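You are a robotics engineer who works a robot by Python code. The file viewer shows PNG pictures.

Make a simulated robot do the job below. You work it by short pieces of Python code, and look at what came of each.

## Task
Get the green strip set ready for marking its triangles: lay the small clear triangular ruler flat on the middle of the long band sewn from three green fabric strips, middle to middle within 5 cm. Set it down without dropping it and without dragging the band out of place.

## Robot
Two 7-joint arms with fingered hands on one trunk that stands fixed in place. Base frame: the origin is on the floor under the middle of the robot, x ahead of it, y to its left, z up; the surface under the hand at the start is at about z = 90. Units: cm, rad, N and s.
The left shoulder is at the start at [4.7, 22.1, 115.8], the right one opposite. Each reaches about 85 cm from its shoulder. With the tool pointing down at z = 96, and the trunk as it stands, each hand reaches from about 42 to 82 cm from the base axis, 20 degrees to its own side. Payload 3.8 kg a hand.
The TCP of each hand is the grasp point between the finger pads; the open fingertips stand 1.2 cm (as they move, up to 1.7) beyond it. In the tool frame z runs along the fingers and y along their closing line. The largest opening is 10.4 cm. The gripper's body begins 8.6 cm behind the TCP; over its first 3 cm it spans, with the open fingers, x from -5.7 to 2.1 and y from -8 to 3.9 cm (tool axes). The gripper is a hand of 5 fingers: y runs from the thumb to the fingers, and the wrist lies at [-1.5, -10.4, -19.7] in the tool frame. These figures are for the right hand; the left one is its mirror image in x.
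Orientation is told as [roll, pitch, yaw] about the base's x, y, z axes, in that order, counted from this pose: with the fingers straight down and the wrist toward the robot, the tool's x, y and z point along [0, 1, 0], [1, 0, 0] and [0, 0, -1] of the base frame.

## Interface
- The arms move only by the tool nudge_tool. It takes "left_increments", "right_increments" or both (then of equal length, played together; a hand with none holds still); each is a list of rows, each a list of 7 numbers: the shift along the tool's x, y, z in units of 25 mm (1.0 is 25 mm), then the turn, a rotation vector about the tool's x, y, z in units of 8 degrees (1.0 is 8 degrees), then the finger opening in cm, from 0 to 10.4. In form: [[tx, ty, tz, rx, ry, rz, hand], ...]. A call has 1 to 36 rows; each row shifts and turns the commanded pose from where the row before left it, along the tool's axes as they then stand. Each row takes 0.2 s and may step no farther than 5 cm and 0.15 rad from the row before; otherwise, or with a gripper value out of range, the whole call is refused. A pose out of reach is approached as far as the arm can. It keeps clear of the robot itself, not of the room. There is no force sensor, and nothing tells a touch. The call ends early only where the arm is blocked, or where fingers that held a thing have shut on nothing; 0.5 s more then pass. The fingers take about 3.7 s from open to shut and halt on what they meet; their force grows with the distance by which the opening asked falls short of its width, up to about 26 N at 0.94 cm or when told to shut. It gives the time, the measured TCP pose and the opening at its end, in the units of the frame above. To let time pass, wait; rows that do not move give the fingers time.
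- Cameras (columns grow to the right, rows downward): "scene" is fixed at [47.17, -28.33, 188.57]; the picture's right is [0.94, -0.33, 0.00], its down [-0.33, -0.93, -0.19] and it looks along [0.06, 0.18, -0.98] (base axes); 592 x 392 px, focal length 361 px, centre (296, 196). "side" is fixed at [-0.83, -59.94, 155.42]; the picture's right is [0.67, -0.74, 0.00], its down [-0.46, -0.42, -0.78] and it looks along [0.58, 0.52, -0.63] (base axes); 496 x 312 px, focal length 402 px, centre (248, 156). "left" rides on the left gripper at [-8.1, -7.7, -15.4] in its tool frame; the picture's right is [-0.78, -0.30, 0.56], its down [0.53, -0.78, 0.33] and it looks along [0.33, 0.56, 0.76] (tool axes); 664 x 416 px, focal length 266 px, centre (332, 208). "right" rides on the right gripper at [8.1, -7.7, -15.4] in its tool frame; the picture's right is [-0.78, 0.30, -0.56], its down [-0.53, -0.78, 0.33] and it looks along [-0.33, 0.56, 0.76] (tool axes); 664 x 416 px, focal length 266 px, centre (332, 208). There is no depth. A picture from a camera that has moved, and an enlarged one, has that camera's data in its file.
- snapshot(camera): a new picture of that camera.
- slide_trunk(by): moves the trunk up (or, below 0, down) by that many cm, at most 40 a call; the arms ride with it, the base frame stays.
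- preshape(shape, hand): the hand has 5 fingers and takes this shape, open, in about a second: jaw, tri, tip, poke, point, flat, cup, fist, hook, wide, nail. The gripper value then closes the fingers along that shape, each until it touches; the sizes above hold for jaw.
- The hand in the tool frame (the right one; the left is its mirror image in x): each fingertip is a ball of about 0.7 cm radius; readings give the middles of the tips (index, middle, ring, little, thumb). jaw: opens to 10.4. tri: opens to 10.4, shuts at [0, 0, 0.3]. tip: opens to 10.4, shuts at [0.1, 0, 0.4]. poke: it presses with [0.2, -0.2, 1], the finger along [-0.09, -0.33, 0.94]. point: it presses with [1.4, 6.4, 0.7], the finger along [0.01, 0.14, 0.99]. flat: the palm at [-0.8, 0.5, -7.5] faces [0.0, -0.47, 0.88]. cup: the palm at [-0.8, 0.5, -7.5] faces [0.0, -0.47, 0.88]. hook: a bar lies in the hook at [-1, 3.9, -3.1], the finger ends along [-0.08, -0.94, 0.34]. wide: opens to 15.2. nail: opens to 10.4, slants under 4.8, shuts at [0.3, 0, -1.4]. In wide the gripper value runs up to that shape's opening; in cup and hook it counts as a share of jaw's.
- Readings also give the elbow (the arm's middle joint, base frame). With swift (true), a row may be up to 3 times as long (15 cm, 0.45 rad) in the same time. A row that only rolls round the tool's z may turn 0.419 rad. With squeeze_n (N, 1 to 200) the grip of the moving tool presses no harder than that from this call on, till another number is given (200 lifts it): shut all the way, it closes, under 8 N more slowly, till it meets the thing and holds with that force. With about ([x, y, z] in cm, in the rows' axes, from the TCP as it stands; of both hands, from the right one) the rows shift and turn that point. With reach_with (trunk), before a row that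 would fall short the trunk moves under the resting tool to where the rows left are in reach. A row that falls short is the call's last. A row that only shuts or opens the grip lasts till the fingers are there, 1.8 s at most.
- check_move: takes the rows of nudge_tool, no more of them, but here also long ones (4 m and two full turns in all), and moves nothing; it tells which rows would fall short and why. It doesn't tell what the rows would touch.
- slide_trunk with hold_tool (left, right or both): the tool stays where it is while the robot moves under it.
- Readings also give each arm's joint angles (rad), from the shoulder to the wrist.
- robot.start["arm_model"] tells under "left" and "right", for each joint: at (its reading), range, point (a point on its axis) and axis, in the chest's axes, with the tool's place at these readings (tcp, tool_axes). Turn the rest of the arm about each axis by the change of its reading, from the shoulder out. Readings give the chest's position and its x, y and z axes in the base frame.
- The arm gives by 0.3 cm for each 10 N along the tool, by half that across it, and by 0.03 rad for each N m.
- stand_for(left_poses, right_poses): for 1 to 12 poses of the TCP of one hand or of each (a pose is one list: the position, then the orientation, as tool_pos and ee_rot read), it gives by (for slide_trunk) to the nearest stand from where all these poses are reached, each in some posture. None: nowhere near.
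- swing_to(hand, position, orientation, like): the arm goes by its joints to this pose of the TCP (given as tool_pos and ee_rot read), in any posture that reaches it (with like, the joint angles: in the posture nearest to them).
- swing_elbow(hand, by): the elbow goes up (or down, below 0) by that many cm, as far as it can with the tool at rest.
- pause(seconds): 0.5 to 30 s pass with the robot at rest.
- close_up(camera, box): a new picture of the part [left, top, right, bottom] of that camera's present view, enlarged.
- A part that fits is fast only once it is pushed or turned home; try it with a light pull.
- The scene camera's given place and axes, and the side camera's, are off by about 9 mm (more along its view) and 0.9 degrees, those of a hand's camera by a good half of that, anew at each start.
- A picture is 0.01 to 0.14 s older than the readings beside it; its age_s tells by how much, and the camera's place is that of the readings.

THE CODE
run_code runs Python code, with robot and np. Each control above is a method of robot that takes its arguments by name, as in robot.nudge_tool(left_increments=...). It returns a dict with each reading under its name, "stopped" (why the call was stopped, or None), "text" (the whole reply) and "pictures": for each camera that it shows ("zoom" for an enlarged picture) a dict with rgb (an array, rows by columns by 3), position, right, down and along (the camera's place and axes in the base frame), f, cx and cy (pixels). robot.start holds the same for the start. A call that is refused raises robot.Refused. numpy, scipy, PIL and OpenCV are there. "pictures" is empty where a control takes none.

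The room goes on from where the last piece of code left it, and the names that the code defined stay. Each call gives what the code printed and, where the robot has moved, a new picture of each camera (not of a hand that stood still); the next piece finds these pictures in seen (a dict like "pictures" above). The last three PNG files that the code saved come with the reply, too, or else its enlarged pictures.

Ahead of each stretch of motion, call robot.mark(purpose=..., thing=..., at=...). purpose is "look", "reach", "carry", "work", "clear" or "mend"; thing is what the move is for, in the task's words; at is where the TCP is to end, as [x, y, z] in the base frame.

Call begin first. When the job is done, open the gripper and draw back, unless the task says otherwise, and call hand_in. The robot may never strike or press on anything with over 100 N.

Request:
begin()

```text
The code runs in /workdir/runs/start0.
clock: 0.0
left_tool_pos: [53.67, 6.94, 112.16]
left_ee_rot: [0.0, 0.0, 0.0]
left_finger_gap: 10.38
left_shape: jaw
left_fingertips: [[-0.59, 5.78, 0.26], [1.08, 5.99, 0.35], [2.77, 5.98, 0.04], [4.29, 5.66, -1.85], [-0.05, -5.91, 0.23]]
left_joint angles: [1.59, 0.494, -0.965, 1.77, 0.948, -1.836, 0.984]
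left_elbow: [31.66, 33.8, 114.64]
right_tool_pos: [37.27, -34.2, 107.67]
right_ee_rot: [-0.002, 0.0, 0.002]
right_finger_gap: 10.38
right_shape: jaw
right_fingertips: [[0.65, 5.79, 0.32], [-1.12, 5.88, 0.4], [-2.81, 5.92, -0.02], [-4.34, 5.7, -1.93], [-0.02, -5.92, 0.28]]
right_joint angles: [-0.124, 1.23, 0.833, 2.391, -1.78, 1.66, -2.592]
right_elbow: [4.53, -50.54, 108.27]
trunk travel left (down, up): [-23.5, 22.1]
chest position: [0.79, -0.09, 116.31]
chest axes: [[0.9916, 0.0002, -0.1295], [-0.0002, 1.0, 0.0001], [0.1295, 0.0, 0.9916]]
at 0 s; pictures: scene, right, left, side
```

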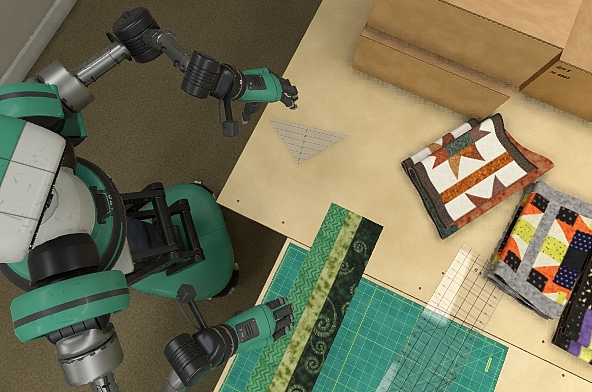

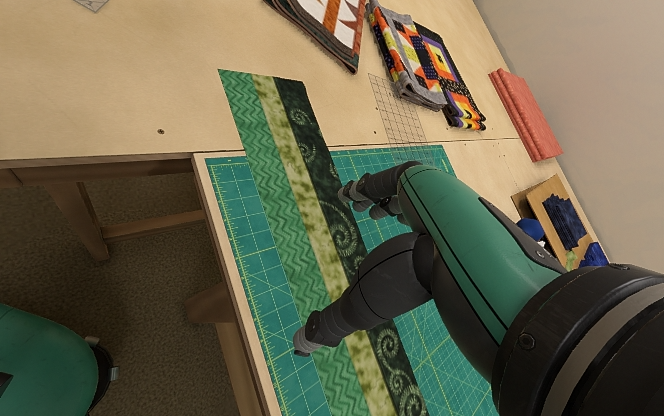

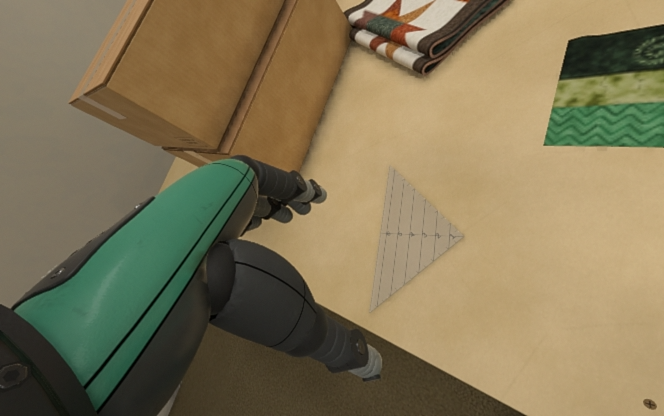

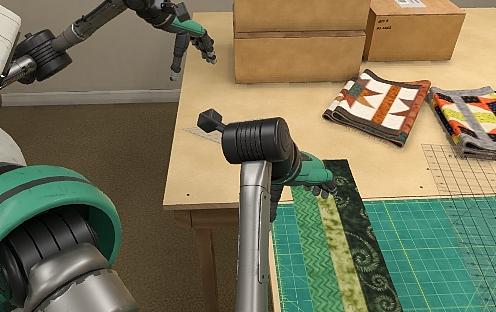

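```python
from PIL import Image
import json
S=robot.start
print(S.keys())
for k,v in S['pictures'].items():
    print(k,{a:(b if a!='rgb' else b.shape) for a,b in v.items()})
print(S['arm_model'])
def save(p,name,scale=1):
    im=Image.fromarray(np.asarray(p['rgb']).astype(np.uint8))
    if scale!=1: im=im.resize((int(im.width*scale),int(im.height*scale)),Image.LANCZOS)
    im.save(name)
z1=robot.close_up(camera='scene',box=[255,100,365,180])
z2=robot.close_up(camera='left',box=[340,150,500,330])
for z in (z1,z2): print(z['text']); print({a:(b if a!='rgb' else b.shape) for a,b in z['pictures']['zoom'].items()})
```

```text
dict_keys(['stopped', 'text', 'clock', 'left_tool_pos', 'left_ee_rot', 'left_finger_gap', 'left_shape', 'left_fingertips', 'left_joint angles', 'left_elbow', 'right_tool_pos', 'right_ee_rot', 'right_finger_gap', 'right_shape', 'right_fingertips', 'right_joint angles', 'right_elbow', 'trunk travel left (down, up)', 'chest position', 'chest axes', 'pictures', 'arm_model'])
scene {'position': array([ 47.17, -28.33, 188.57]), 'right': array([ 0.9436, -0.3312,  0.    ]), 'down': array([-0.3252, -0.9267, -0.1885]), 'along': array([ 0.0624,  0.1779, -0.9821]), 'f': 361.0, 'cx': 296.0, 'cy': 196.0, 'age_s': 0.04, 'rgb': (392, 592, 3)}
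right {'position': array([ 29.48, -26.15, 123.05]), 'right': array([ 0.2965, -0.7756,  0.5572]), 'down': array([-0.7765, -0.5355, -0.3322]), 'along': array([ 0.556 , -0.3342, -0.761 ]), 'f': 265.9, 'cx': 332.0, 'cy': 208.0, 'age_s': 0.05, 'rgb': (416, 664, 3)}
left {'position': array([ 46.02,  -1.31, 127.45]), 'right': array([-0.2948, -0.777 , -0.5562]), 'down': array([-0.7775,  0.5334, -0.333 ]), 'along': array([ 0.5555,  0.3343, -0.7614]), 'f': 265.9, 'cx': 332.0, 'cy': 208.0, 'age_s': 0.026, 'rgb': (416, 664, 3)}
side {'position': array([ -0.83, -59.94, 155.42]), 'right': array([ 0.6719, -0.7406,  0.    ]), 'down': array([-0.4637, -0.4206, -0.7798]), 'along': array([ 0.5775,  0.5239, -0.6261]), 'f': 402.1, 'cx': 248.0, 'cy': 156.0, 'age_s': 0.066, 'rgb': (312, 496, 3)}
{'left': {'at': [1.58912, 0.49463, -0.96499, 1.76959, 0.94702, -1.83661, 0.98367], 'range': [[-1.15192, 2.96706], [-0.40143, 2.56563], [-2.56563, 2.56563], [0.03491, 2.51327], [-2.86234, 2.86234], [-2.00713, 2.00713], [-3.00197, 3.00197]], 'point': [[3.97, 15.22, 0.02], [3.97, 22.12, 0.02], [11.68, 26.28, 0.16], [30.79, 33.84, 2.2], [35.65, 26.37, 8.49], [40.07, 8.46, 21.02], [43.92, 8.46, 17.1]], 'axis': [[0.0, -1.0, 0.0001], [-0.0186, 0.0001, 0.9998], [-0.88, -0.4747, -0.0163], [0.2856, -0.5013, -0.8168], [-0.1983, 0.8029, -0.5621], [-0.5942, -0.5546, -0.5826], [-0.7, -0.0002, 0.7141]], 'slides': [False, False, False, False, False, False, False], 'tcp': [52.98, 6.96, 2.82], 'tool_axes': [[-0.0006, 1.0, -0.0003], [0.9916, 0.0007, 0.1293], [0.1293, -0.0002, -0.9916]]}, 'right': {'at': [-0.12305, 1.23116, 0.83322, 2.39145, -1.78111, 1.65981, -2.59112], 'range': [[-1.15192, 2.96706], [-0.40143, 2.56563], [-2.56563, 2.56563], [0.03491, 2.51327], [-2.86234, 2.86234], [-2.00713, 2.00713], [-3.00197, 3.00197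]], 'point': [[3.97, -15.2, 0.02], [3.97, -22.1, 0.02], [3.61, -30.36, -2.87], [5.01, -50.37, -7.82], [12.25, -47.33, -0.27], [24.37, -35.69, 14.41], [28.22, -35.69, 10.48]], 'axis': [[0.0, -1.0, 0.0001], [-0.9925, 0.0, 0.1225], [-0.0408, -0.9429, -0.3306], [-0.6568, -0.224, 0.72], [0.5432, 0.5217, 0.6578], [-0.3744, 0.8518, -0.3664], [0.7002, 0.0007, -0.7139]], 'slides': [False, False, False, False, False, False, False], 'tcp': [37.28, -34.18, -3.8], 'tool_axes': [[-0.001, 1.0, -0.0001], [0.9916, 0.001, 0.1296], [0.1296, 0.0001, -0.9916]]}}
4.90 times; it has an f, cx and cy of its own
{'position': array([ 47.17, -28.33, 188.57]), 'right': array([ 0.9436, -0.3312,  0.    ]), 'down': array([-0.3252, -0.9267, -0.1885]), 'along': array([ 0.0624,  0.1779, -0.9821]), 'f': 1768.9, 'cx': 227.4, 'cy': 470.4, 'age_s': 0.04, 'rgb': (392, 592, 3)}
2.31 times; it has an f, cx and cy of its own
{'position': array([ 46.02,  -1.31, 127.45]), 'right': array([-0.2948, -0.777 , -0.5562]), 'down': array([-0.7775,  0.5334, -0.333 ]), 'along': array([ 0.5555,  0.3343, -0.7614]), 'f': 614.6, 'cx': 128.6, 'cy': 134.0, 'age_s': 0.026, 'rgb': (416, 664, 3)}
at 0 s; pictures: 002_zoom.png, 003_zoom.png
```

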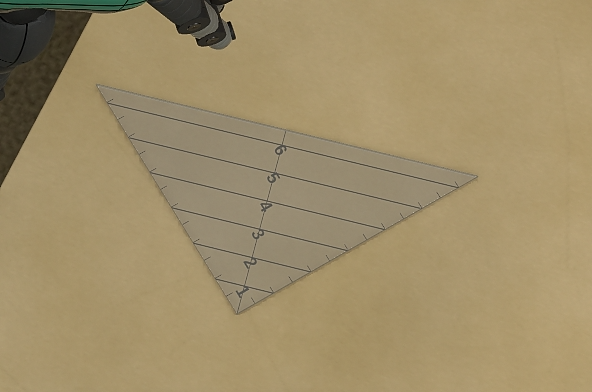

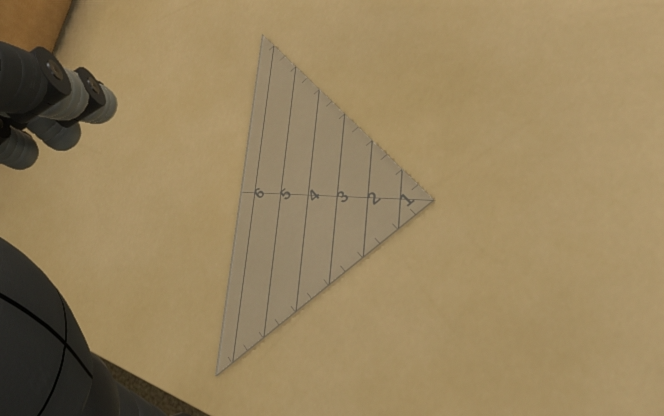

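```python
def ray(p,u,v):
    d=np.array(p['along'])+np.array(p['right'])*(u-p['cx'])/p['f']+np.array(p['down'])*(v-p['cy'])/p['f']
    return np.array(p['position'],float),d/np.linalg.norm(d)
def onz(p,u,v,z=90):
    o,d=ray(p,u,v); return o+d*(z-o[2])/d[2]
def tri(*obs):
    A=np.zeros((3,3));b=np.zeros(3)
    for p,u,v in obs:
        o,d=ray(p,u,v);M=np.eye(3)-np.outer(d,d);A+=M;b+=M@o
    x=np.linalg.solve(A,b)
    r=[np.linalg.norm(np.cross(x-ray(p,u,v)[0],ray(p,u,v)[1])) for p,u,v in obs]
    return x,r
def proj(p,X):
    d=np.array(X,float)-np.array(p['position'])
    w=d@np.array(p['along'])
    return np.array([p['cx']+p['f']*(d@np.array(p['right']))/w,p['cy']+p['f']*(d@np.array(p['down']))/w])
np.set_printoptions(precision=2,suppress=True)
a=z1['pictures']['zoom'];b=z2['pictures']['zoom']
for n,pa,pb in [('near',(96.5,85),(216,376)),('far',(478,177),(262.5,34)),('apex',(236.5,314.5),(434.5,199.5))]:
    print(n,tri((a,*pa),(b,*pb)),onz(a,*pa),onz(b,*pb))
P=S['pictures']
for k in P: save(P[k],k+'.png',2.5)
print(onz(P['scene'],332,203),onz(P['scene'],383,226),onz(P['right'],218,69),onz(P['right'],303,82),onz(P['left'],544,145),onz(P['left'],569,39),onz(P['side'],347,159))
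print('table edge',onz(P['scene'],216,200),onz(P['scene'],322,0),onz(P['left'],320,304),onz(P['left'],530,415),onz(P['side'],163,205),onz(P['side'],193,13))
```

```text
near (array([53.64, 13.92, 91.82]), [np.float64(0.6265736280966059), np.float64(0.6265736280966119)]) [53.81 14.02 90.  ] [54.02 15.41 90.  ]
far (array([73.26,  1.65, 90.41]), [np.float64(0.6065432558082412), np.float64(0.6065432558082411)]) [73.09  1.18 90.  ] [73.95  2.23 90.  ]
apex (array([57.41, -1.4 , 88.76]), [np.float64(0.4155992096868175), np.float64(0.4155992096868139)]) [56.96 -2.   90.  ] [57.39 -1.16 90.  ]
[ 62.19 -15.64  90.  ] [ 73.13 -26.25  90.  ] [ 62.87 -15.02  90.  ] [ 73.84 -25.94  90.  ] [ 62.81 -15.    90.  ] [ 74.21 -26.29  90.  ] [ 75.72 -24.9   90.  ]
table edge [32.12 -4.19 90.  ] [81.56 45.3  90.  ] [58.62 23.26 90.  ] [38.99  3.15 90.  ] [33.55 -2.86 90.  ] [121.18  85.39  90.  ]
at 0 s; pictures: right.png, left.png, side.png
```

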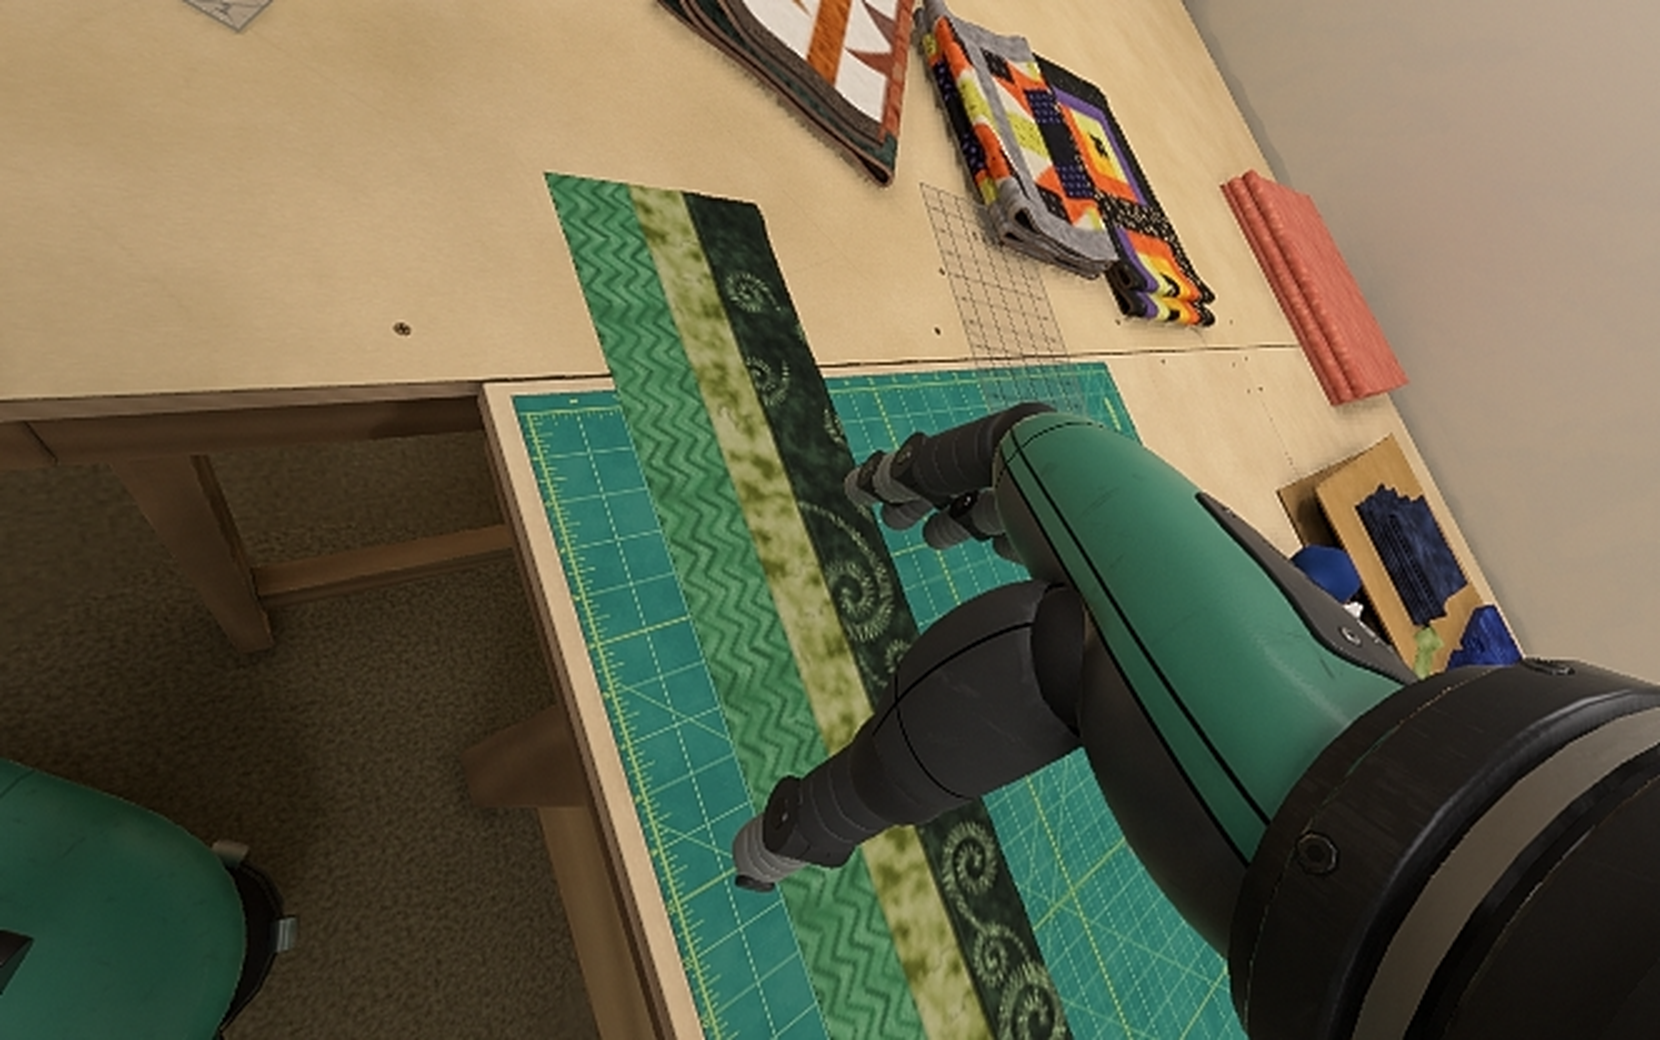

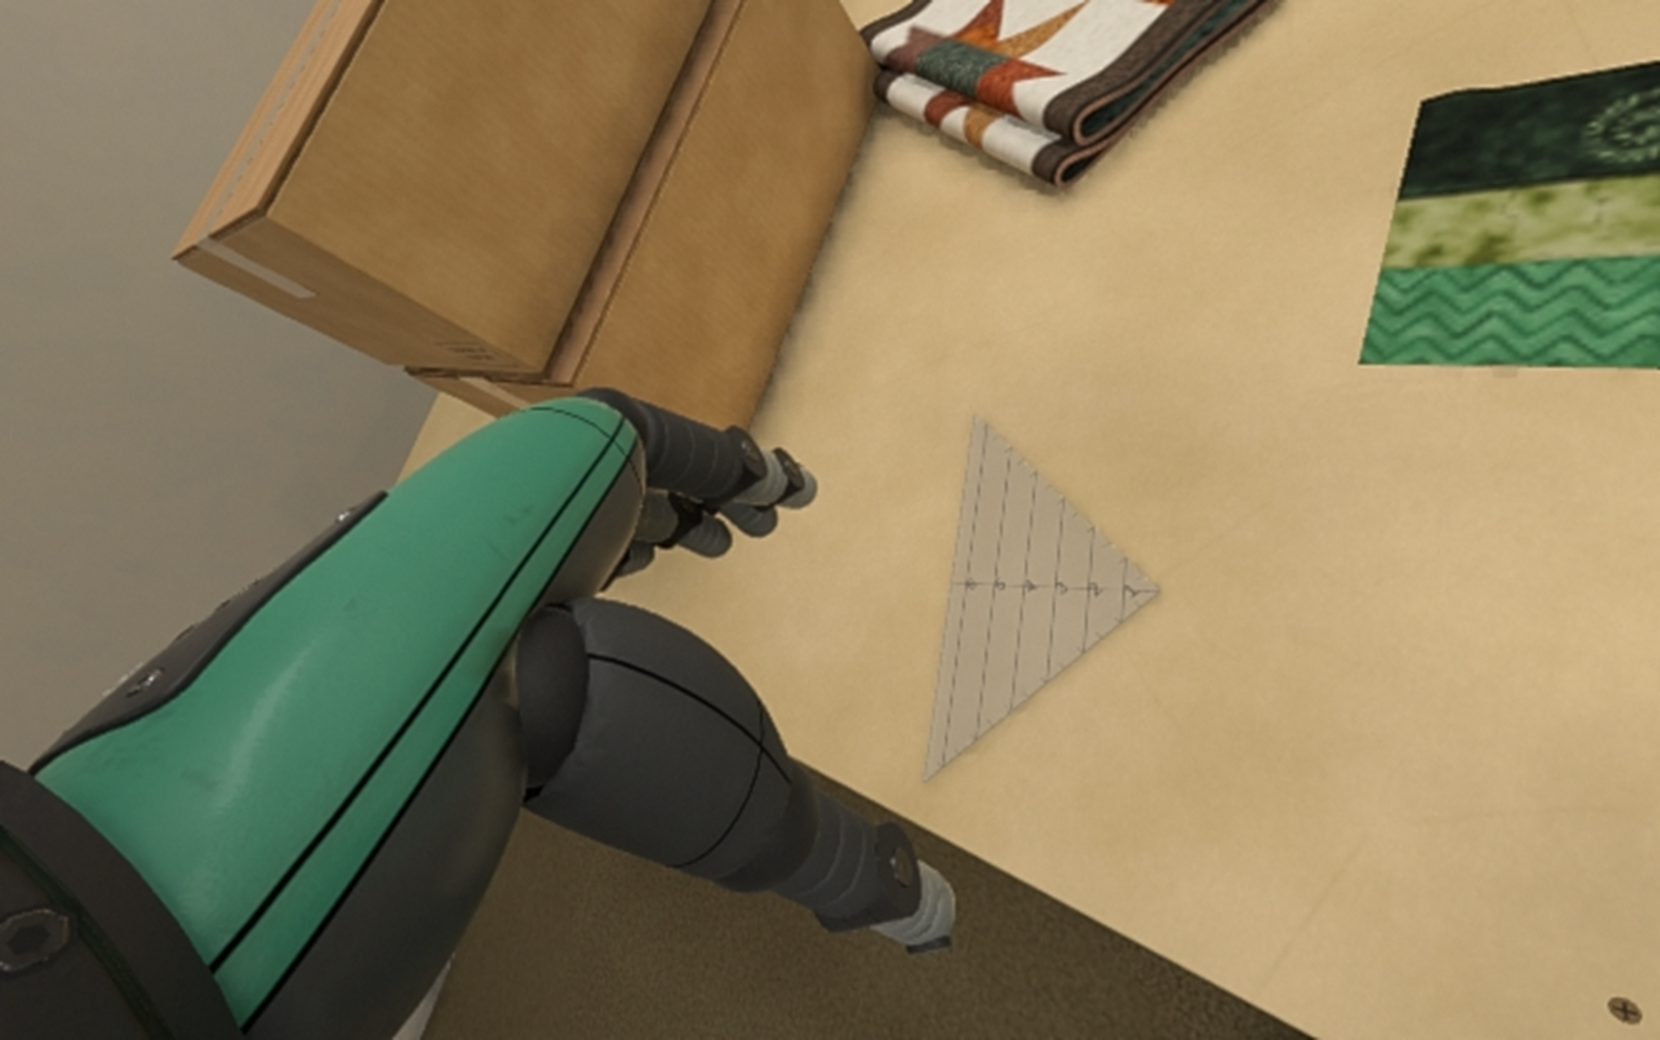

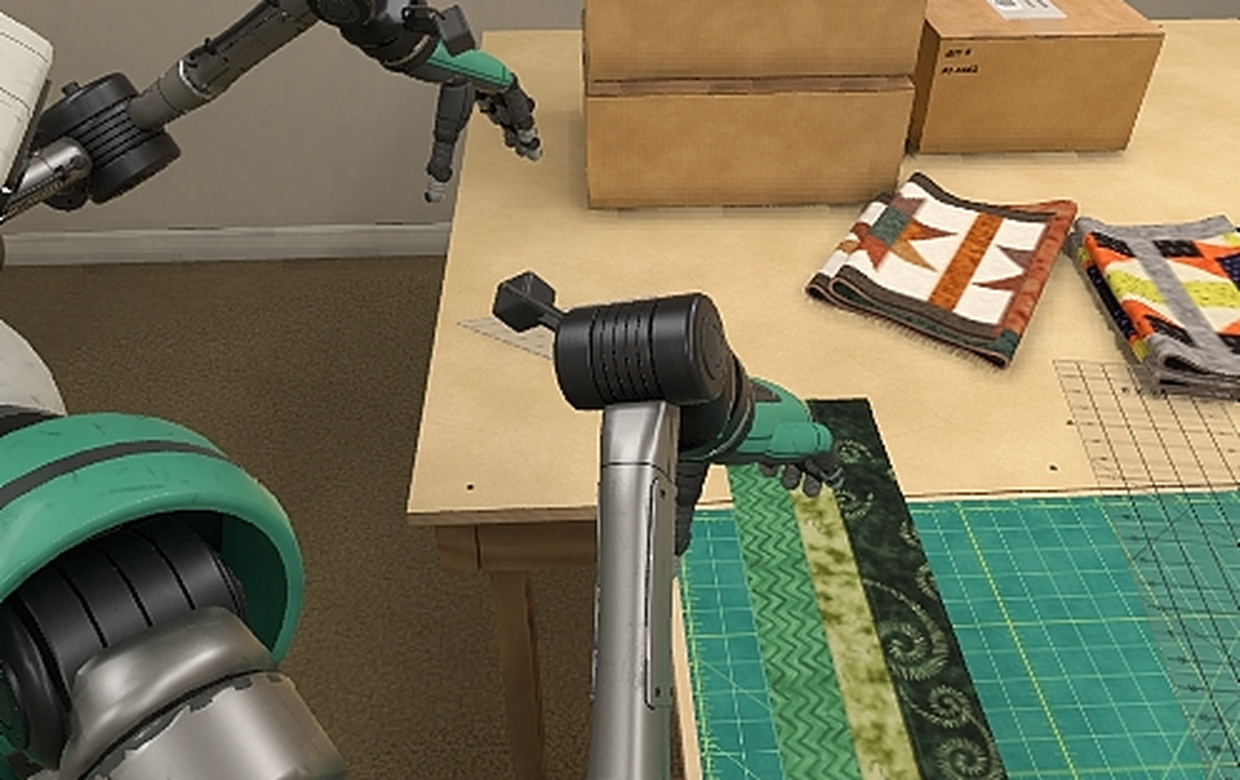

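```python
def zoom(cam,box,name=None,scale=1.5):
    z=robot.close_up(camera=cam,box=[int(round(v)) for v in box])['pictures']['zoom']
    if name: save(z,name,scale)
    return z
zs=[zoom('left',[310,325,406,385]),zoom('left',[255,160,351,220]),zoom('right',[275,305,371,365]),zoom('right',[325,165,421,225])]
im=np.vstack([np.hstack([zs[0]['rgb'],zs[1]['rgb']]),np.hstack([zs[2]['rgb'],zs[3]['rgb']])])
Image.fromarray(im.astype(np.uint8)).save('tips.png')
zs=[zoom('left',[345,265,441,325]),zoom('left',[400,205,496,265]),zoom('right',[50,0,146,60]),zoom('left',[350,155,446,215])]
im=np.vstack([np.hstack([zs[0]['rgb'],zs[1]['rgb']]),np.hstack([zs[2]['rgb'],zs[3]['rgb']])])
Image.fromarray(im.astype(np.uint8)).save('ruler.png')
zs2=[zoom('side',[155,35,235,85]),zoom('side',[165,110,245,160])]
Image.fromarray(np.hstack([zs2[0]['rgb'],zs2[1]['rgb']]).astype(np.uint8)).resize((1488,468),Image.LANCZOS).save('sidez.png')
```

```text
at 0 s; pictures: tips.png, ruler.png, sidez.png
```

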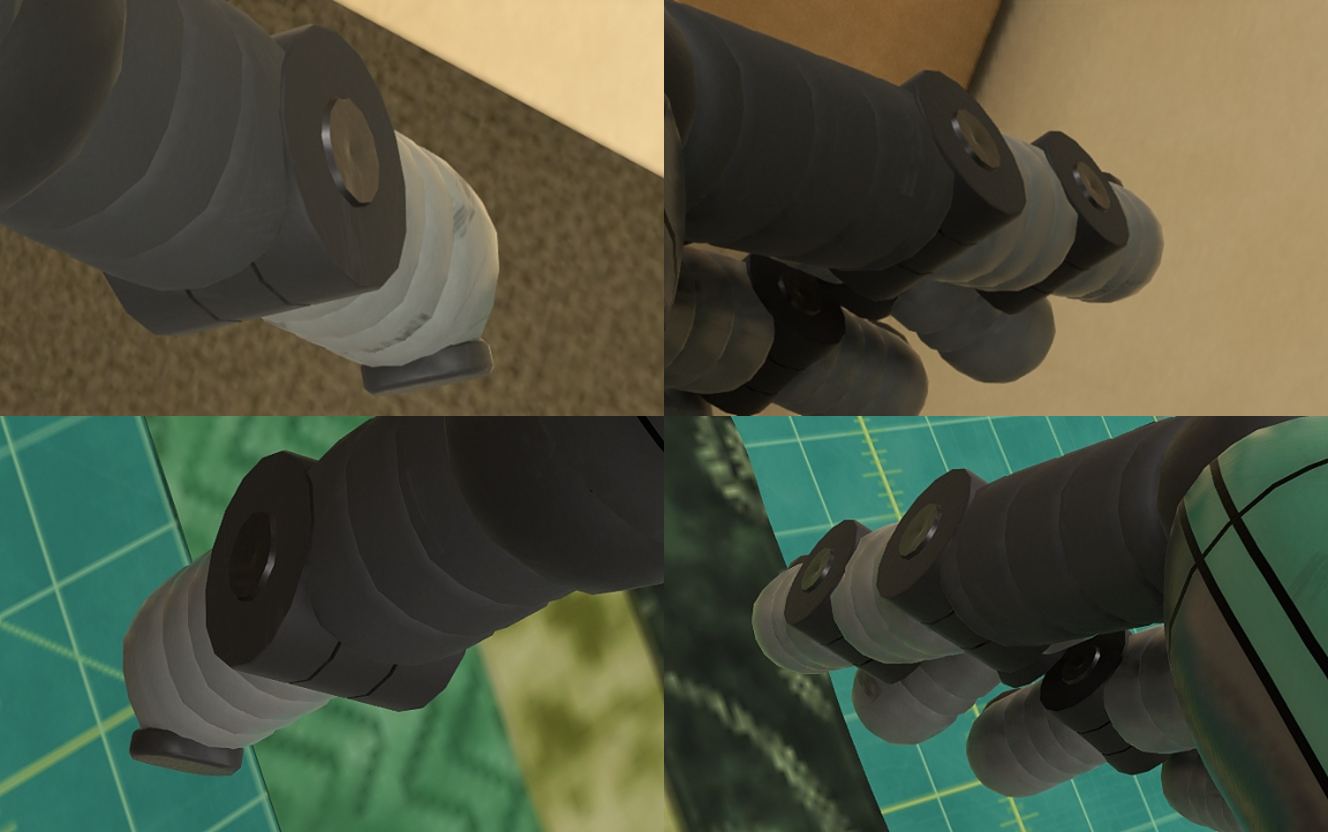

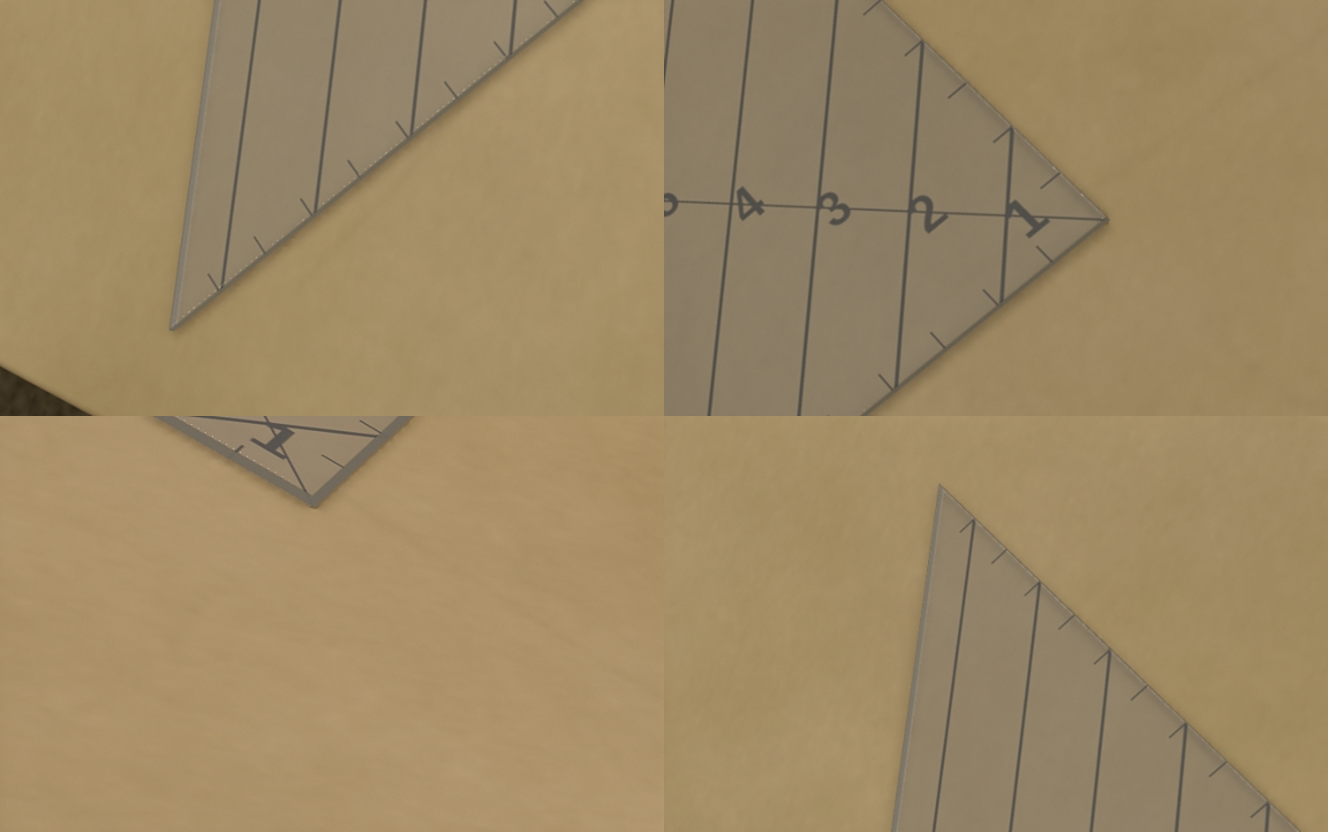

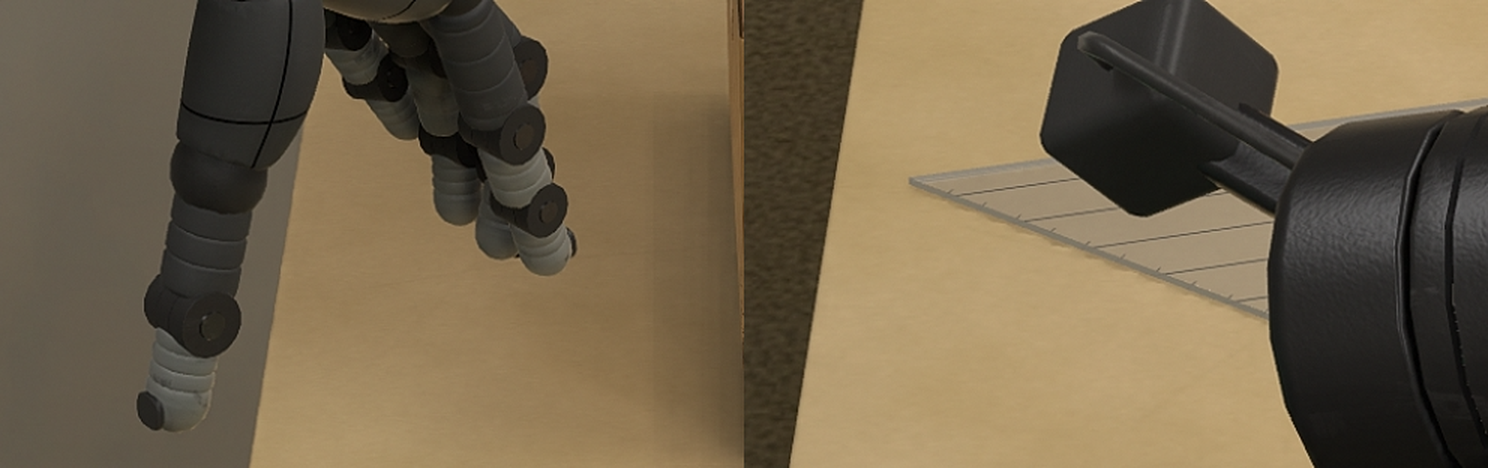

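```python
import cv2
def tiles(items,name,half=12,cols=5,T=300):
    out=[];zz=[]
    for lab,cam,u,v in items:
        H,W=P[cam]['rgb'].shape[:2]
        l=min(max(u-half*2,0),W-half*4);t=min(max(v-half*2,0),H-half*4)
        z=zoom(cam,[l,t,l+half*4,t+half*4])
        k=z['f']/P[cam]['f']
        s=T/(2*half)   # tile px per orig px
        # tile coords (a,b) -> orig u+(a-T/2)/s
        M=np.array([[k/s,0,z['cx']+k*(u-P[cam]['cx']-(T/2-0.5)/s)-0.5],[0,k/s,z['cy']+k*(v-P[cam]['cy']-(T/2-0.5)/s)-0.5]])
        im=cv2.warpAffine(np.asarray(z['rgb']).astype(np.uint8),M,(T,T),flags=cv2.INTER_CUBIC|cv2.WARP_INVERSE_MAP)
        cv2.drawMarker(im,(T//2,T//2),(255,0,0),cv2.MARKER_CROSS,14,1)
        cv2.putText(im,f'{lab} {cam} {u},{v}',(4,14),0,0.5,(255,255,255),1)
        out.append(im)
    while len(out)%cols: out.append(np.zeros((T,T,3),np.uint8))
    Image.fromarray(np.vstack([np.hstack(out[i:i+cols]) for i in range(0,len(out),cols)])).save(name)
items=[('b1','scene',332,203),('b2','scene',383,226),('s1','scene',282,222),('tc','scene',216,200),('mc','scene',290,242),
('s0','scene',237,199),('jc','scene',287,238),('b1','left',544,145),('b2','left',569,39),('s1','left',650,404),
('b1','right',218,69),('b2','right',303,82),('s1','right',161,131),('mc','right',205,158),('A','right',95,12),
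('jc','right',192,153),('N','side',183,129),('tc','side',163,205),('s0','side',188,195),('b2','side',347,159)]
tiles(items,'t.png')
```

```text
at 0 s; pictures: t.png
```

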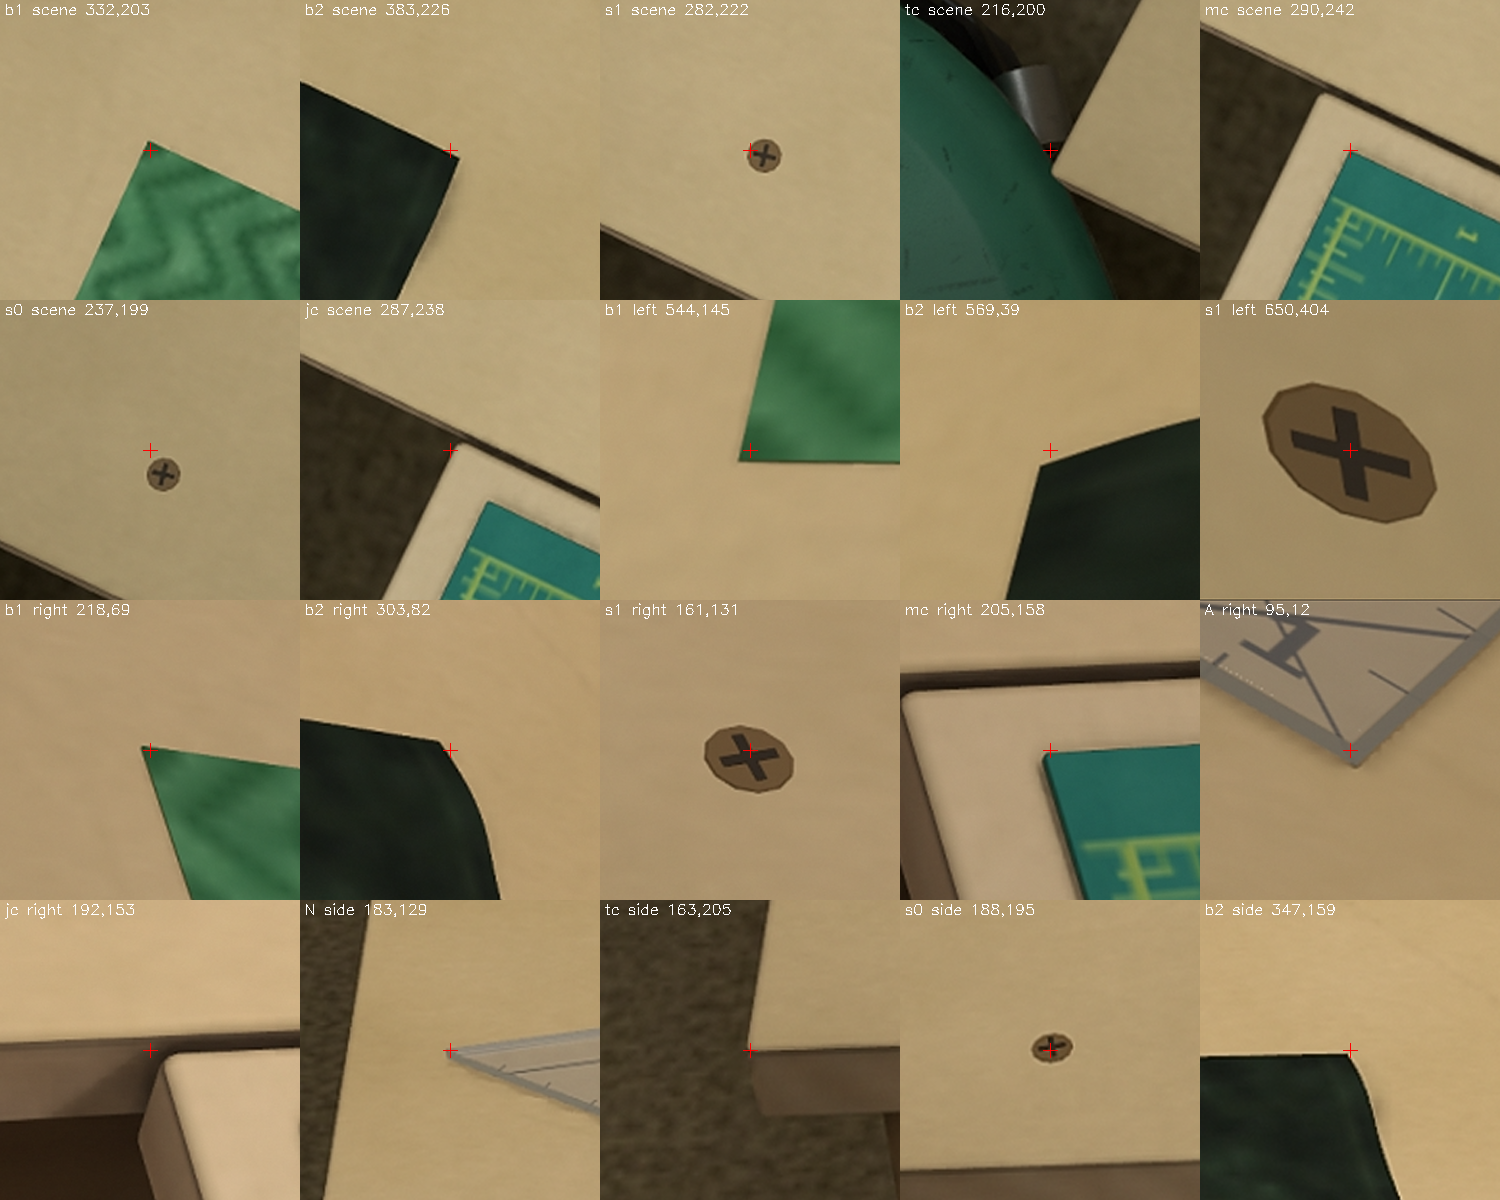

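```python
from scipy.spatial.transform import Rotation as Rot, Slerp
from scipy.optimize import least_squares
R0=np.array([[0,1,0],[1,0,0],[0,0,-1.]]).T
def Rof(rpy): return Rot.from_euler('xyz',rpy).as_matrix()@R0
def rpy_of(R): return Rot.from_matrix(R@R0.T).as_euler('xyz')
def pose(r,h): return np.array(r[h+'_tool_pos'],float),Rof(r[h+'_ee_rot'])
def tips(r,h):
    p,R=pose(r,h); return p+np.array(r[h+'_fingertips'])@R.T
def camR(p):
    M=np.array([p['right'],p['down'],p['along']],float).T
    U,_,V=np.linalg.svd(M);return U@V
def corr(p,c):
    M=camR(p);M2=M@Rot.from_rotvec(c[3:]).as_matrix()
    q=dict(p);q['position']=np.array(p['position'])+M@c[:3];q['right'],q['down'],q['along']=M2.T
    return q
OBS=[] # cam, pic, name or xyz, u, v, sigma px
def add(cam,pic,n,u,v,s=0.3): OBS.append((cam,{k:pic[k] for k in pic if k!='rgb'},n,u,v,s))
for n,c,u,v in [('b1','scene',331.85,202.3),('b2','scene',383.8,226.65),('s1','scene',283.1,222.5),('tc','scene',216.1,201.8),('mc','scene',290,242.1),('s0','scene',238.05,200.9),('jc','scene',287.6,237.4),
 ('b1','left',543.1,145.9),('b2','left',568.2,40.3),('s1','left',650,404.3),('b1','right',217.3,68.7),('b2','right',302.2,81.3),('s1','right',160.9,131.7),('mc','right',204.5,158.25),('A','right',94.9,12.25),('jc','right',193.1,153.3),
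 ('N','side',182.85,128.95),('tc','side',162.9,204.9),('s0','side',188.15,194.85),('b2','side',346.9,159.3)]: add(c,P[c],n,u,v)
for n,pa,pb in [('N',(96.5,85),(216,376)),('F',(478,177),(262.5,34)),('A',(236.5,314.5),(434.5,199.5))]:
    add('scene',a,n,*pa,1.5);add('left',b,n,*pb,1)
TL=tips(S,'left');TR=tips(S,'right')
add('side',zs2[0],TL[4],177/1.5,401/1.5,4);add('side',zs2[0],TL[0],543/1.5,250/1.5,4)
add('left',P['left'],TL[0],318.9,195.1,1.5);add('right',P['right'],TR[0],346.1,193.8,1.5)
add('left',P['left'],TL[4],310+415/6.92,325+262/6.92,2.5);add('right',P['right'],TR[4],275+206/6.92,305+244/6.92,2.5)
HT={'b1':(0.1,0.1),'b2':(0.15,0.15),'s1':(0,0.02),'s0':(0,0.02),'tc':(0,0.05),'mc':(0.1,0.3),'jc':(-0.1,0.3),'A':(0.3,0.05),'N':(0.3,0.05),'F':(0.3,0.05)}
CAMS=['scene','side','left','right'];ZPRIOR=[90,1.0]
def ba(verbose=True):
    global CAL,PT,ZT
    names=sorted({o[2] for o in OBS if isinstance(o[2],str)})
    x0=[np.zeros(24),[90]]
    for n in names:
        o=[o for o in OBS if isinstance(o[2],str) and o[2]==n][0];x0.append(onz(o[1],o[3],o[4]))
    def un(x): return {c:x[6*i:6*i+6] for i,c in enumerate(CAMS)},x[24],{n:x[25+3*i:28+3*i] for i,n in enumerate(names)}
    def f(x):
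        C,z,X=un(x);r=[]
        for c,p,n,u,v,s in OBS: r+=list((proj(corr(p,C[c]),X[n] if isinstance(n,str) else n)-[u,v])/s)
        for c in CAMS:
            k=1 if c in('scene','side') else 0.55
            r+=list(C[c]/(k*np.array([.55,.55,1.0,.01,.01,.01])))
        for n in names:
            if n in HT: r.append((X[n][2]-z-HT[n][0])/HT[n][1])
        r.append((z-ZPRIOR[0])/ZPRIOR[1])
        return np.array(r)
    s=least_squares(f,np.concatenate(x0),x_scale='jac')
    CAL,ZT,PT=un(s.x);sd=np.sqrt(np.diag(np.linalg.inv(s.jac.T@s.jac)))
    if verbose:
        print('cost',s.cost,'zt',ZT,sd[24],'maxres',np.abs(s.fun).max())
        for c in CAMS: print(c,CAL[c][:3],np.degrees(CAL[c][3:]))
        for i,n in enumerate(names): print(n,PT[n],sd[25+3*i:28+3*i])
    return s
s=ba()
def C(cam,p): return corr(p,CAL[cam])
print([np.linalg.norm(PT[i]-PT[j]) for i,j in['AN','AF','NF']])
e=PT['s1']-PT['s0'];print('edge dir',np.degrees(np.arctan2(e[1],e[0])));e=PT['jc']-PT['tc'];print(np.degrees(np.arctan2(e[1],e[0])),np.linalg.norm(e))
ax=(PT['N']+PT['F'])/2-PT['A'];print('axis',np.degrees(np.arctan2(ax[1],ax[0])),'centroid',(PT['N']+PT['F']+PT['A'])/3)
print('thick px for .3',proj(C('right',P['right']),PT['A']-[0,0,.3])-proj(C('right',P['right']),PT['A']))
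for u,v in[(332,415),(428,415)]:print(onz(C('right',P['right']),u,v,ZT))
```

```text
cost 16820.901174127783 zt 100.66326521797806 0.20942635928299375 maxres 45.790592960025045
scene [-25.18   0.96   8.81] [ 0.58 15.73 -5.68]
side [-6.7  -5.53  8.22] [-1.22  4.07 -3.76]
left [ 3.44 -7.87 -2.6 ] [-12.9   -4.46 -10.6 ]
right [-3.54  0.85 -4.25] [4.28 4.72 6.81]
A [ 54.32  -3.93 100.9 ] [0.15 0.13 0.21]
F [ 67.28   0.24 100.93] [0.23 0.16 0.22]
N [ 49.76   6.86 100.76] [0.13 0.17 0.21]
b1 [ 62.45 -14.68  98.88] [0.21 0.1  0.22]
b2 [ 76.09 -22.59  95.6 ] [0.31 0.12 0.25]
jc [ 46.16 -18.1   98.13] [0.17 0.1  0.27]
mc [ 46.5  -19.3   97.91] [0.17 0.1  0.27]
s0 [ 37.39  -8.91 100.64] [0.11 0.12 0.21]
s1 [ 43.02 -14.62 100.95] [0.12 0.1  0.21]
tc [ 32.58  -7.78 100.55] [0.11 0.13 0.21]
[np.float64(11.717837783789555), np.float64(13.610927481763115), np.float64(18.727282175623852)]
edge dir -45.40092397531723
-37.24157879673104 17.22918297897667
axis 60.69766403591101 centroid [ 57.12   1.06 100.86]
thick px for .3 [0.06 2.76]
[ 26.34 -38.78 100.66]
[ 28.15 -51.   100.66]
at 0 s; pictures: none, as the robot has not moved
```

```python
for o in OBS:
    if isinstance(o[2],str) and o[2] in('s0','s1'): print(o[0],o[2],onz(o[1],o[3],o[4]))
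OBS=[(o[0],o[1],'s0',*o[3:]) if (o[0]=='left' and isinstance(o[2],str) and o[2]=='s1') else o for o in OBS]
s=ba()
print([np.linalg.norm(PT[i]-PT[j]) for i,j in['AN','AF','NF']])
e=PT['s1']-PT['s0'];print('edge dir',np.degrees(np.arctan2(e[1],e[0])));e=PT['jc']-PT['tc'];print(np.degrees(np.arctan2(e[1],e[0])),np.linalg.norm(e))
ax=(PT['N']+PT['F'])/2-PT['A'];print('axis',np.degrees(np.arctan2(ax[1],ax[0])),'centroid',(PT['N']+PT['F']+PT['A'])/3)
print('thick px for .3',proj(C('right',P['right']),PT['A']-[0,0,.3])-proj(C('right',P['right']),PT['A']))
for u,v in[(332,415),(428,415)]:print(onz(C('right',P['right']),u,v,ZT))
```

```text
scene s1 [ 47.65 -16.28  90.  ]
scene s0 [37.81 -6.46 90.  ]
left s1 [37.71 -5.81 90.  ]
right s1 [ 48.45 -15.87  90.  ]
side s0 [39.52 -4.59 90.  ]
cost 7.102385130117047 zt 89.9640026020022 0.26458384812062996 maxres 1.917599352103711
scene [ 0.19 -0.31 -0.43] [ 0.65  0.18 -0.22]
side [0.06 0.2  0.1 ] [-0.32 -0.17 -0.23]
left [-0.23 -0.12  1.05] [0.19 0.   0.03]
right [-0.12 -0.09 -0.77] [ 0.14 -0.08  0.41]
A [57.93 -0.74 90.25] [0.17 0.13 0.27]
F [74.17  2.54 90.26] [0.28 0.16 0.27]
N [54.7  15.43 90.26] [0.16 0.22 0.27]
b1 [ 63.28 -14.23  90.06] [0.2  0.1  0.27]
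b2 [ 74.41 -25.32  90.07] [0.28 0.12 0.28]
jc [ 48.46 -19.41  89.96] [0.16 0.1  0.3 ]
mc [ 48.66 -20.84  90.11] [0.16 0.1  0.3 ]
s0 [38.67 -5.28 89.97] [0.11 0.12 0.26]
s1 [ 48.62 -15.13  89.96] [0.14 0.1  0.27]
tc [32.8  -3.5  89.96] [0.12 0.15 0.27]
[np.float64(16.486304744039316), np.float64(16.563182639659786), np.float64(23.34519462572949)]
edge dir -44.705934072917394
-45.439438952790866 22.327253690447787
axis 56.21726593189173 centroid [62.27  5.74 90.26]
thick px for .3 [0.3  2.15]
[ 27.53 -50.21  89.96]
[ 31.44 -67.64  89.96]
at 0 s; pictures: none, as the robot has not moved
```

```python
D=np.radians
def RR(yaw,tilt=90,roll=0): # tilt: tool z below the horizontal
    return Rot.from_euler('z',D(yaw)).as_matrix()@Rot.from_euler('x',D(roll)).as_matrix()@Rot.from_euler('y',D(tilt-90)).as_matrix()@R0
def rows_of(p0,Ra,seq):
    rows=[];p,R=np.array(p0,float),Ra
    for q,Q,g in seq:
        rows.append([*map(float,R.T@(np.array(q)-p)/2.5),*map(float,np.degrees(Rot.from_matrix(R.T@Q).as_rotvec())/8),float(g)]);p,R=np.array(q,float),Q
    return rows
def fk(h,q,r=None):
    r=r or S;m=S['arm_model'][h];R=np.eye(3);t=np.zeros(3);pts=[]
    for i in range(7):
        pt=np.array(m['point'][i]);Ri=Rot.from_rotvec(np.array(m['axis'][i])*(q[i]-m['at'][i])).as_matrix()
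        pts.append(R@pt+t);t=t+R@(pt-Ri@pt);R=R@Ri
    Cc=np.array(r['chest axes']).T;c=np.array(r['chest position'])
    return c+Cc@(R@np.array(m['tcp'])+t),Cc@R@np.array(m['tool_axes']).T,c+np.array(pts)@Cc.T
def ik(h,p,R,q0,r=None,w=0.05):
    rg=np.array(S['arm_model'][h]['range'])
    def f(q):
        a,B,_=fk(h,q,r);return np.r_[a-p,30*Rot.from_matrix(R.T@B).as_rotvec(),w*(q-q0)]
    s=least_squares(f,np.clip(q0,rg[:,0]+.03,rg[:,1]-.03),bounds=(rg[:,0]+.02,rg[:,1]-.02));return s.x,np.linalg.norm(s.fun[:6])
U=np.array([.7071,.7071,0]);T=np.array([.7071,-.7071,0]);Z=np.array([0,0,1.])
TC=np.array([*PT['tc'][:2],0]);CEN=(PT['N']+PT['F']+PT['A'])/3
def sim(h,seq,r=None,n=6):
    r=r or S;q=np.array(r[h+'_joint angles']);p,R=pose(r,h)
    for a,B,g in seq:
        sl=Slerp([0,1],Rot.from_matrix([R,B]));worst=0
        for s in np.linspace(0,1,n+1)[1:]:
            q,e=ik(h,p+(np.array(a)-p)*s,sl(s).as_matrix(),q,r);worst=max(worst,e)
        p,R=np.array(a),B;pts=fk(h,q,r)[2]
        print(p,'q',q,'err %.2f'%worst,'elbow',pts[3],'wrist',pts[5])
pl,Rl=pose(S,'left');pr,Rr=pose(S,'right')
seqL=[(CEN+4*Z,RR(-20),3.5),(CEN+1.4*Z,RR(-20),3.5),(TC+10*T+3.5*U+91.6*Z,RR(-35),3.5),(TC+4*T+15*U+105*Z,RR(-20),3.5)]
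sim('left',seqL);print(robot.check_move(left_increments=rows_of(pl,Rl,seqL))['text'])
seqR=[(np.array([31,-22,102.]),RR(20,60),5),(TC+10*T-9*U+90.3*Z,RR(42,20),3),(TC+10*T-2.5*U+90.1*Z,RR(42,20),3),(TC+10*T-2.5*U+103*Z,RR(35,30),3),(np.array([42,-35,106.]),RR(-25,40),3),(np.array([33,-50,106.]),RR(-85,45),3),(np.array([30,-52,92.]),RR(-90,45),3)]
sim('right',seqR);print(robot.check_move(right_increments=rows_of(pr,Rr,seqR))['text'])
```

```text
[62.27  5.74 94.26] q [ 1.32  0.49 -1.1   1.49  0.88 -1.25  0.54] err 0.00 elbow [ 30.26  33.56 107.07] wrist [ 52.96  10.72 113.98]
[62.27  5.74 91.66] q [ 1.28  0.5  -1.12  1.49  0.85 -1.21  0.54] err 0.00 elbow [ 29.87  33.59 106.04] wrist [ 52.96  10.72 111.38]
[42.34 -8.1  91.6 ] q [ 1.2   0.39 -1.26  2.03  0.7  -1.43  0.85] err 0.00 elbow [ 29.75  30.64 103.13] wrist [ 34.64  -0.88 111.32]
[ 46.23   4.27 105.  ] q [ 1.36  0.63 -0.95  2.11  0.99 -1.69  0.87] err 0.00 elbow [ 28.97  37.18 109.18] wrist [ 36.93   9.26 124.72]
every row is in reach
left fingertips at the last pose, as now bent (base frame): [[51.5, 1.7, 104.7], [52.2, 3.3, 104.6], [52.8, 4.9, 105.0], [53.1, 6.4, 106.9], [40.7, 6.3, 104.8]]
[ 31. -22. 102.] q [-1.13  1.17  1.31  2.49 -1.65  0.62 -2.98] err 11.79 elbow [ -3.35 -50.21 112.42] wrist [ 26.21 -36.11 115.84]
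[ 33.5  -16.94  90.3 ] q [-0.82  0.93  0.06  2.21 -2.84 -0.76 -2.86] err 10.82 elbow [ -7.69 -45.64 103.27] wrist [ 18.07 -32.85  87.24]
[ 38.1  -12.34  90.1 ] q [-0.48  0.87 -0.2   2.17 -2.84 -0.59 -2.89] err 0.00 elbow [ -3.86 -44.15  98.34] wrist [ 22.67 -28.25  87.04]
[ 38.1  -12.34 103.  ] q [-0.53  0.91  0.15  2.49 -2.84 -0.12 -2.64] err 4.33 elbow [ -3.74 -45.54 100.17] wrist [ 24.3  -28.26 100.48]
[ 42. -35. 106.] q [-0.1   0.25  0.54  2.49 -2.84  0.85 -2.98] err 8.71 elbow [  0.81 -30.79  88.02] wrist [ 25.37 -35.88 109.36]
[ 33. -50. 106.] q [-1.13  1.26  1.35  2.49 -2.84  1.99 -1.53] err 14.62 elbow [ -0.88 -50.9  113.34] wrist [ 27.26 -34.25 117.27]
[ 30. -52.  92.] q [-0.64  2.19 -0.06  2.31 -2.35  1.99 -0.26] err 8.74 elbow [ 18.58 -46.   125.96] wrist [ 28.5  -30.66  98.56]
right hand would fall short: row 1, 2, 3, 4, 5, 6, 7 (row 1: joint 4 at its end (1 is at the shoulder); short by 12.3 cm and 0.524 rad; another posture of the arm reaches the last pose; with reach_with the robot looks for a place from which the rows are in reach)
right fingertips at the last pose, as now bent (base frame): [[30.6, -56.3, 95.8], [28.9, -56.4, 95.8], [27.2, -56.1, 96.1], [25.7, -54.6, 97.3], [30.0, -47.9, 87.6]]
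at 0 s; pictures: scene, side
```

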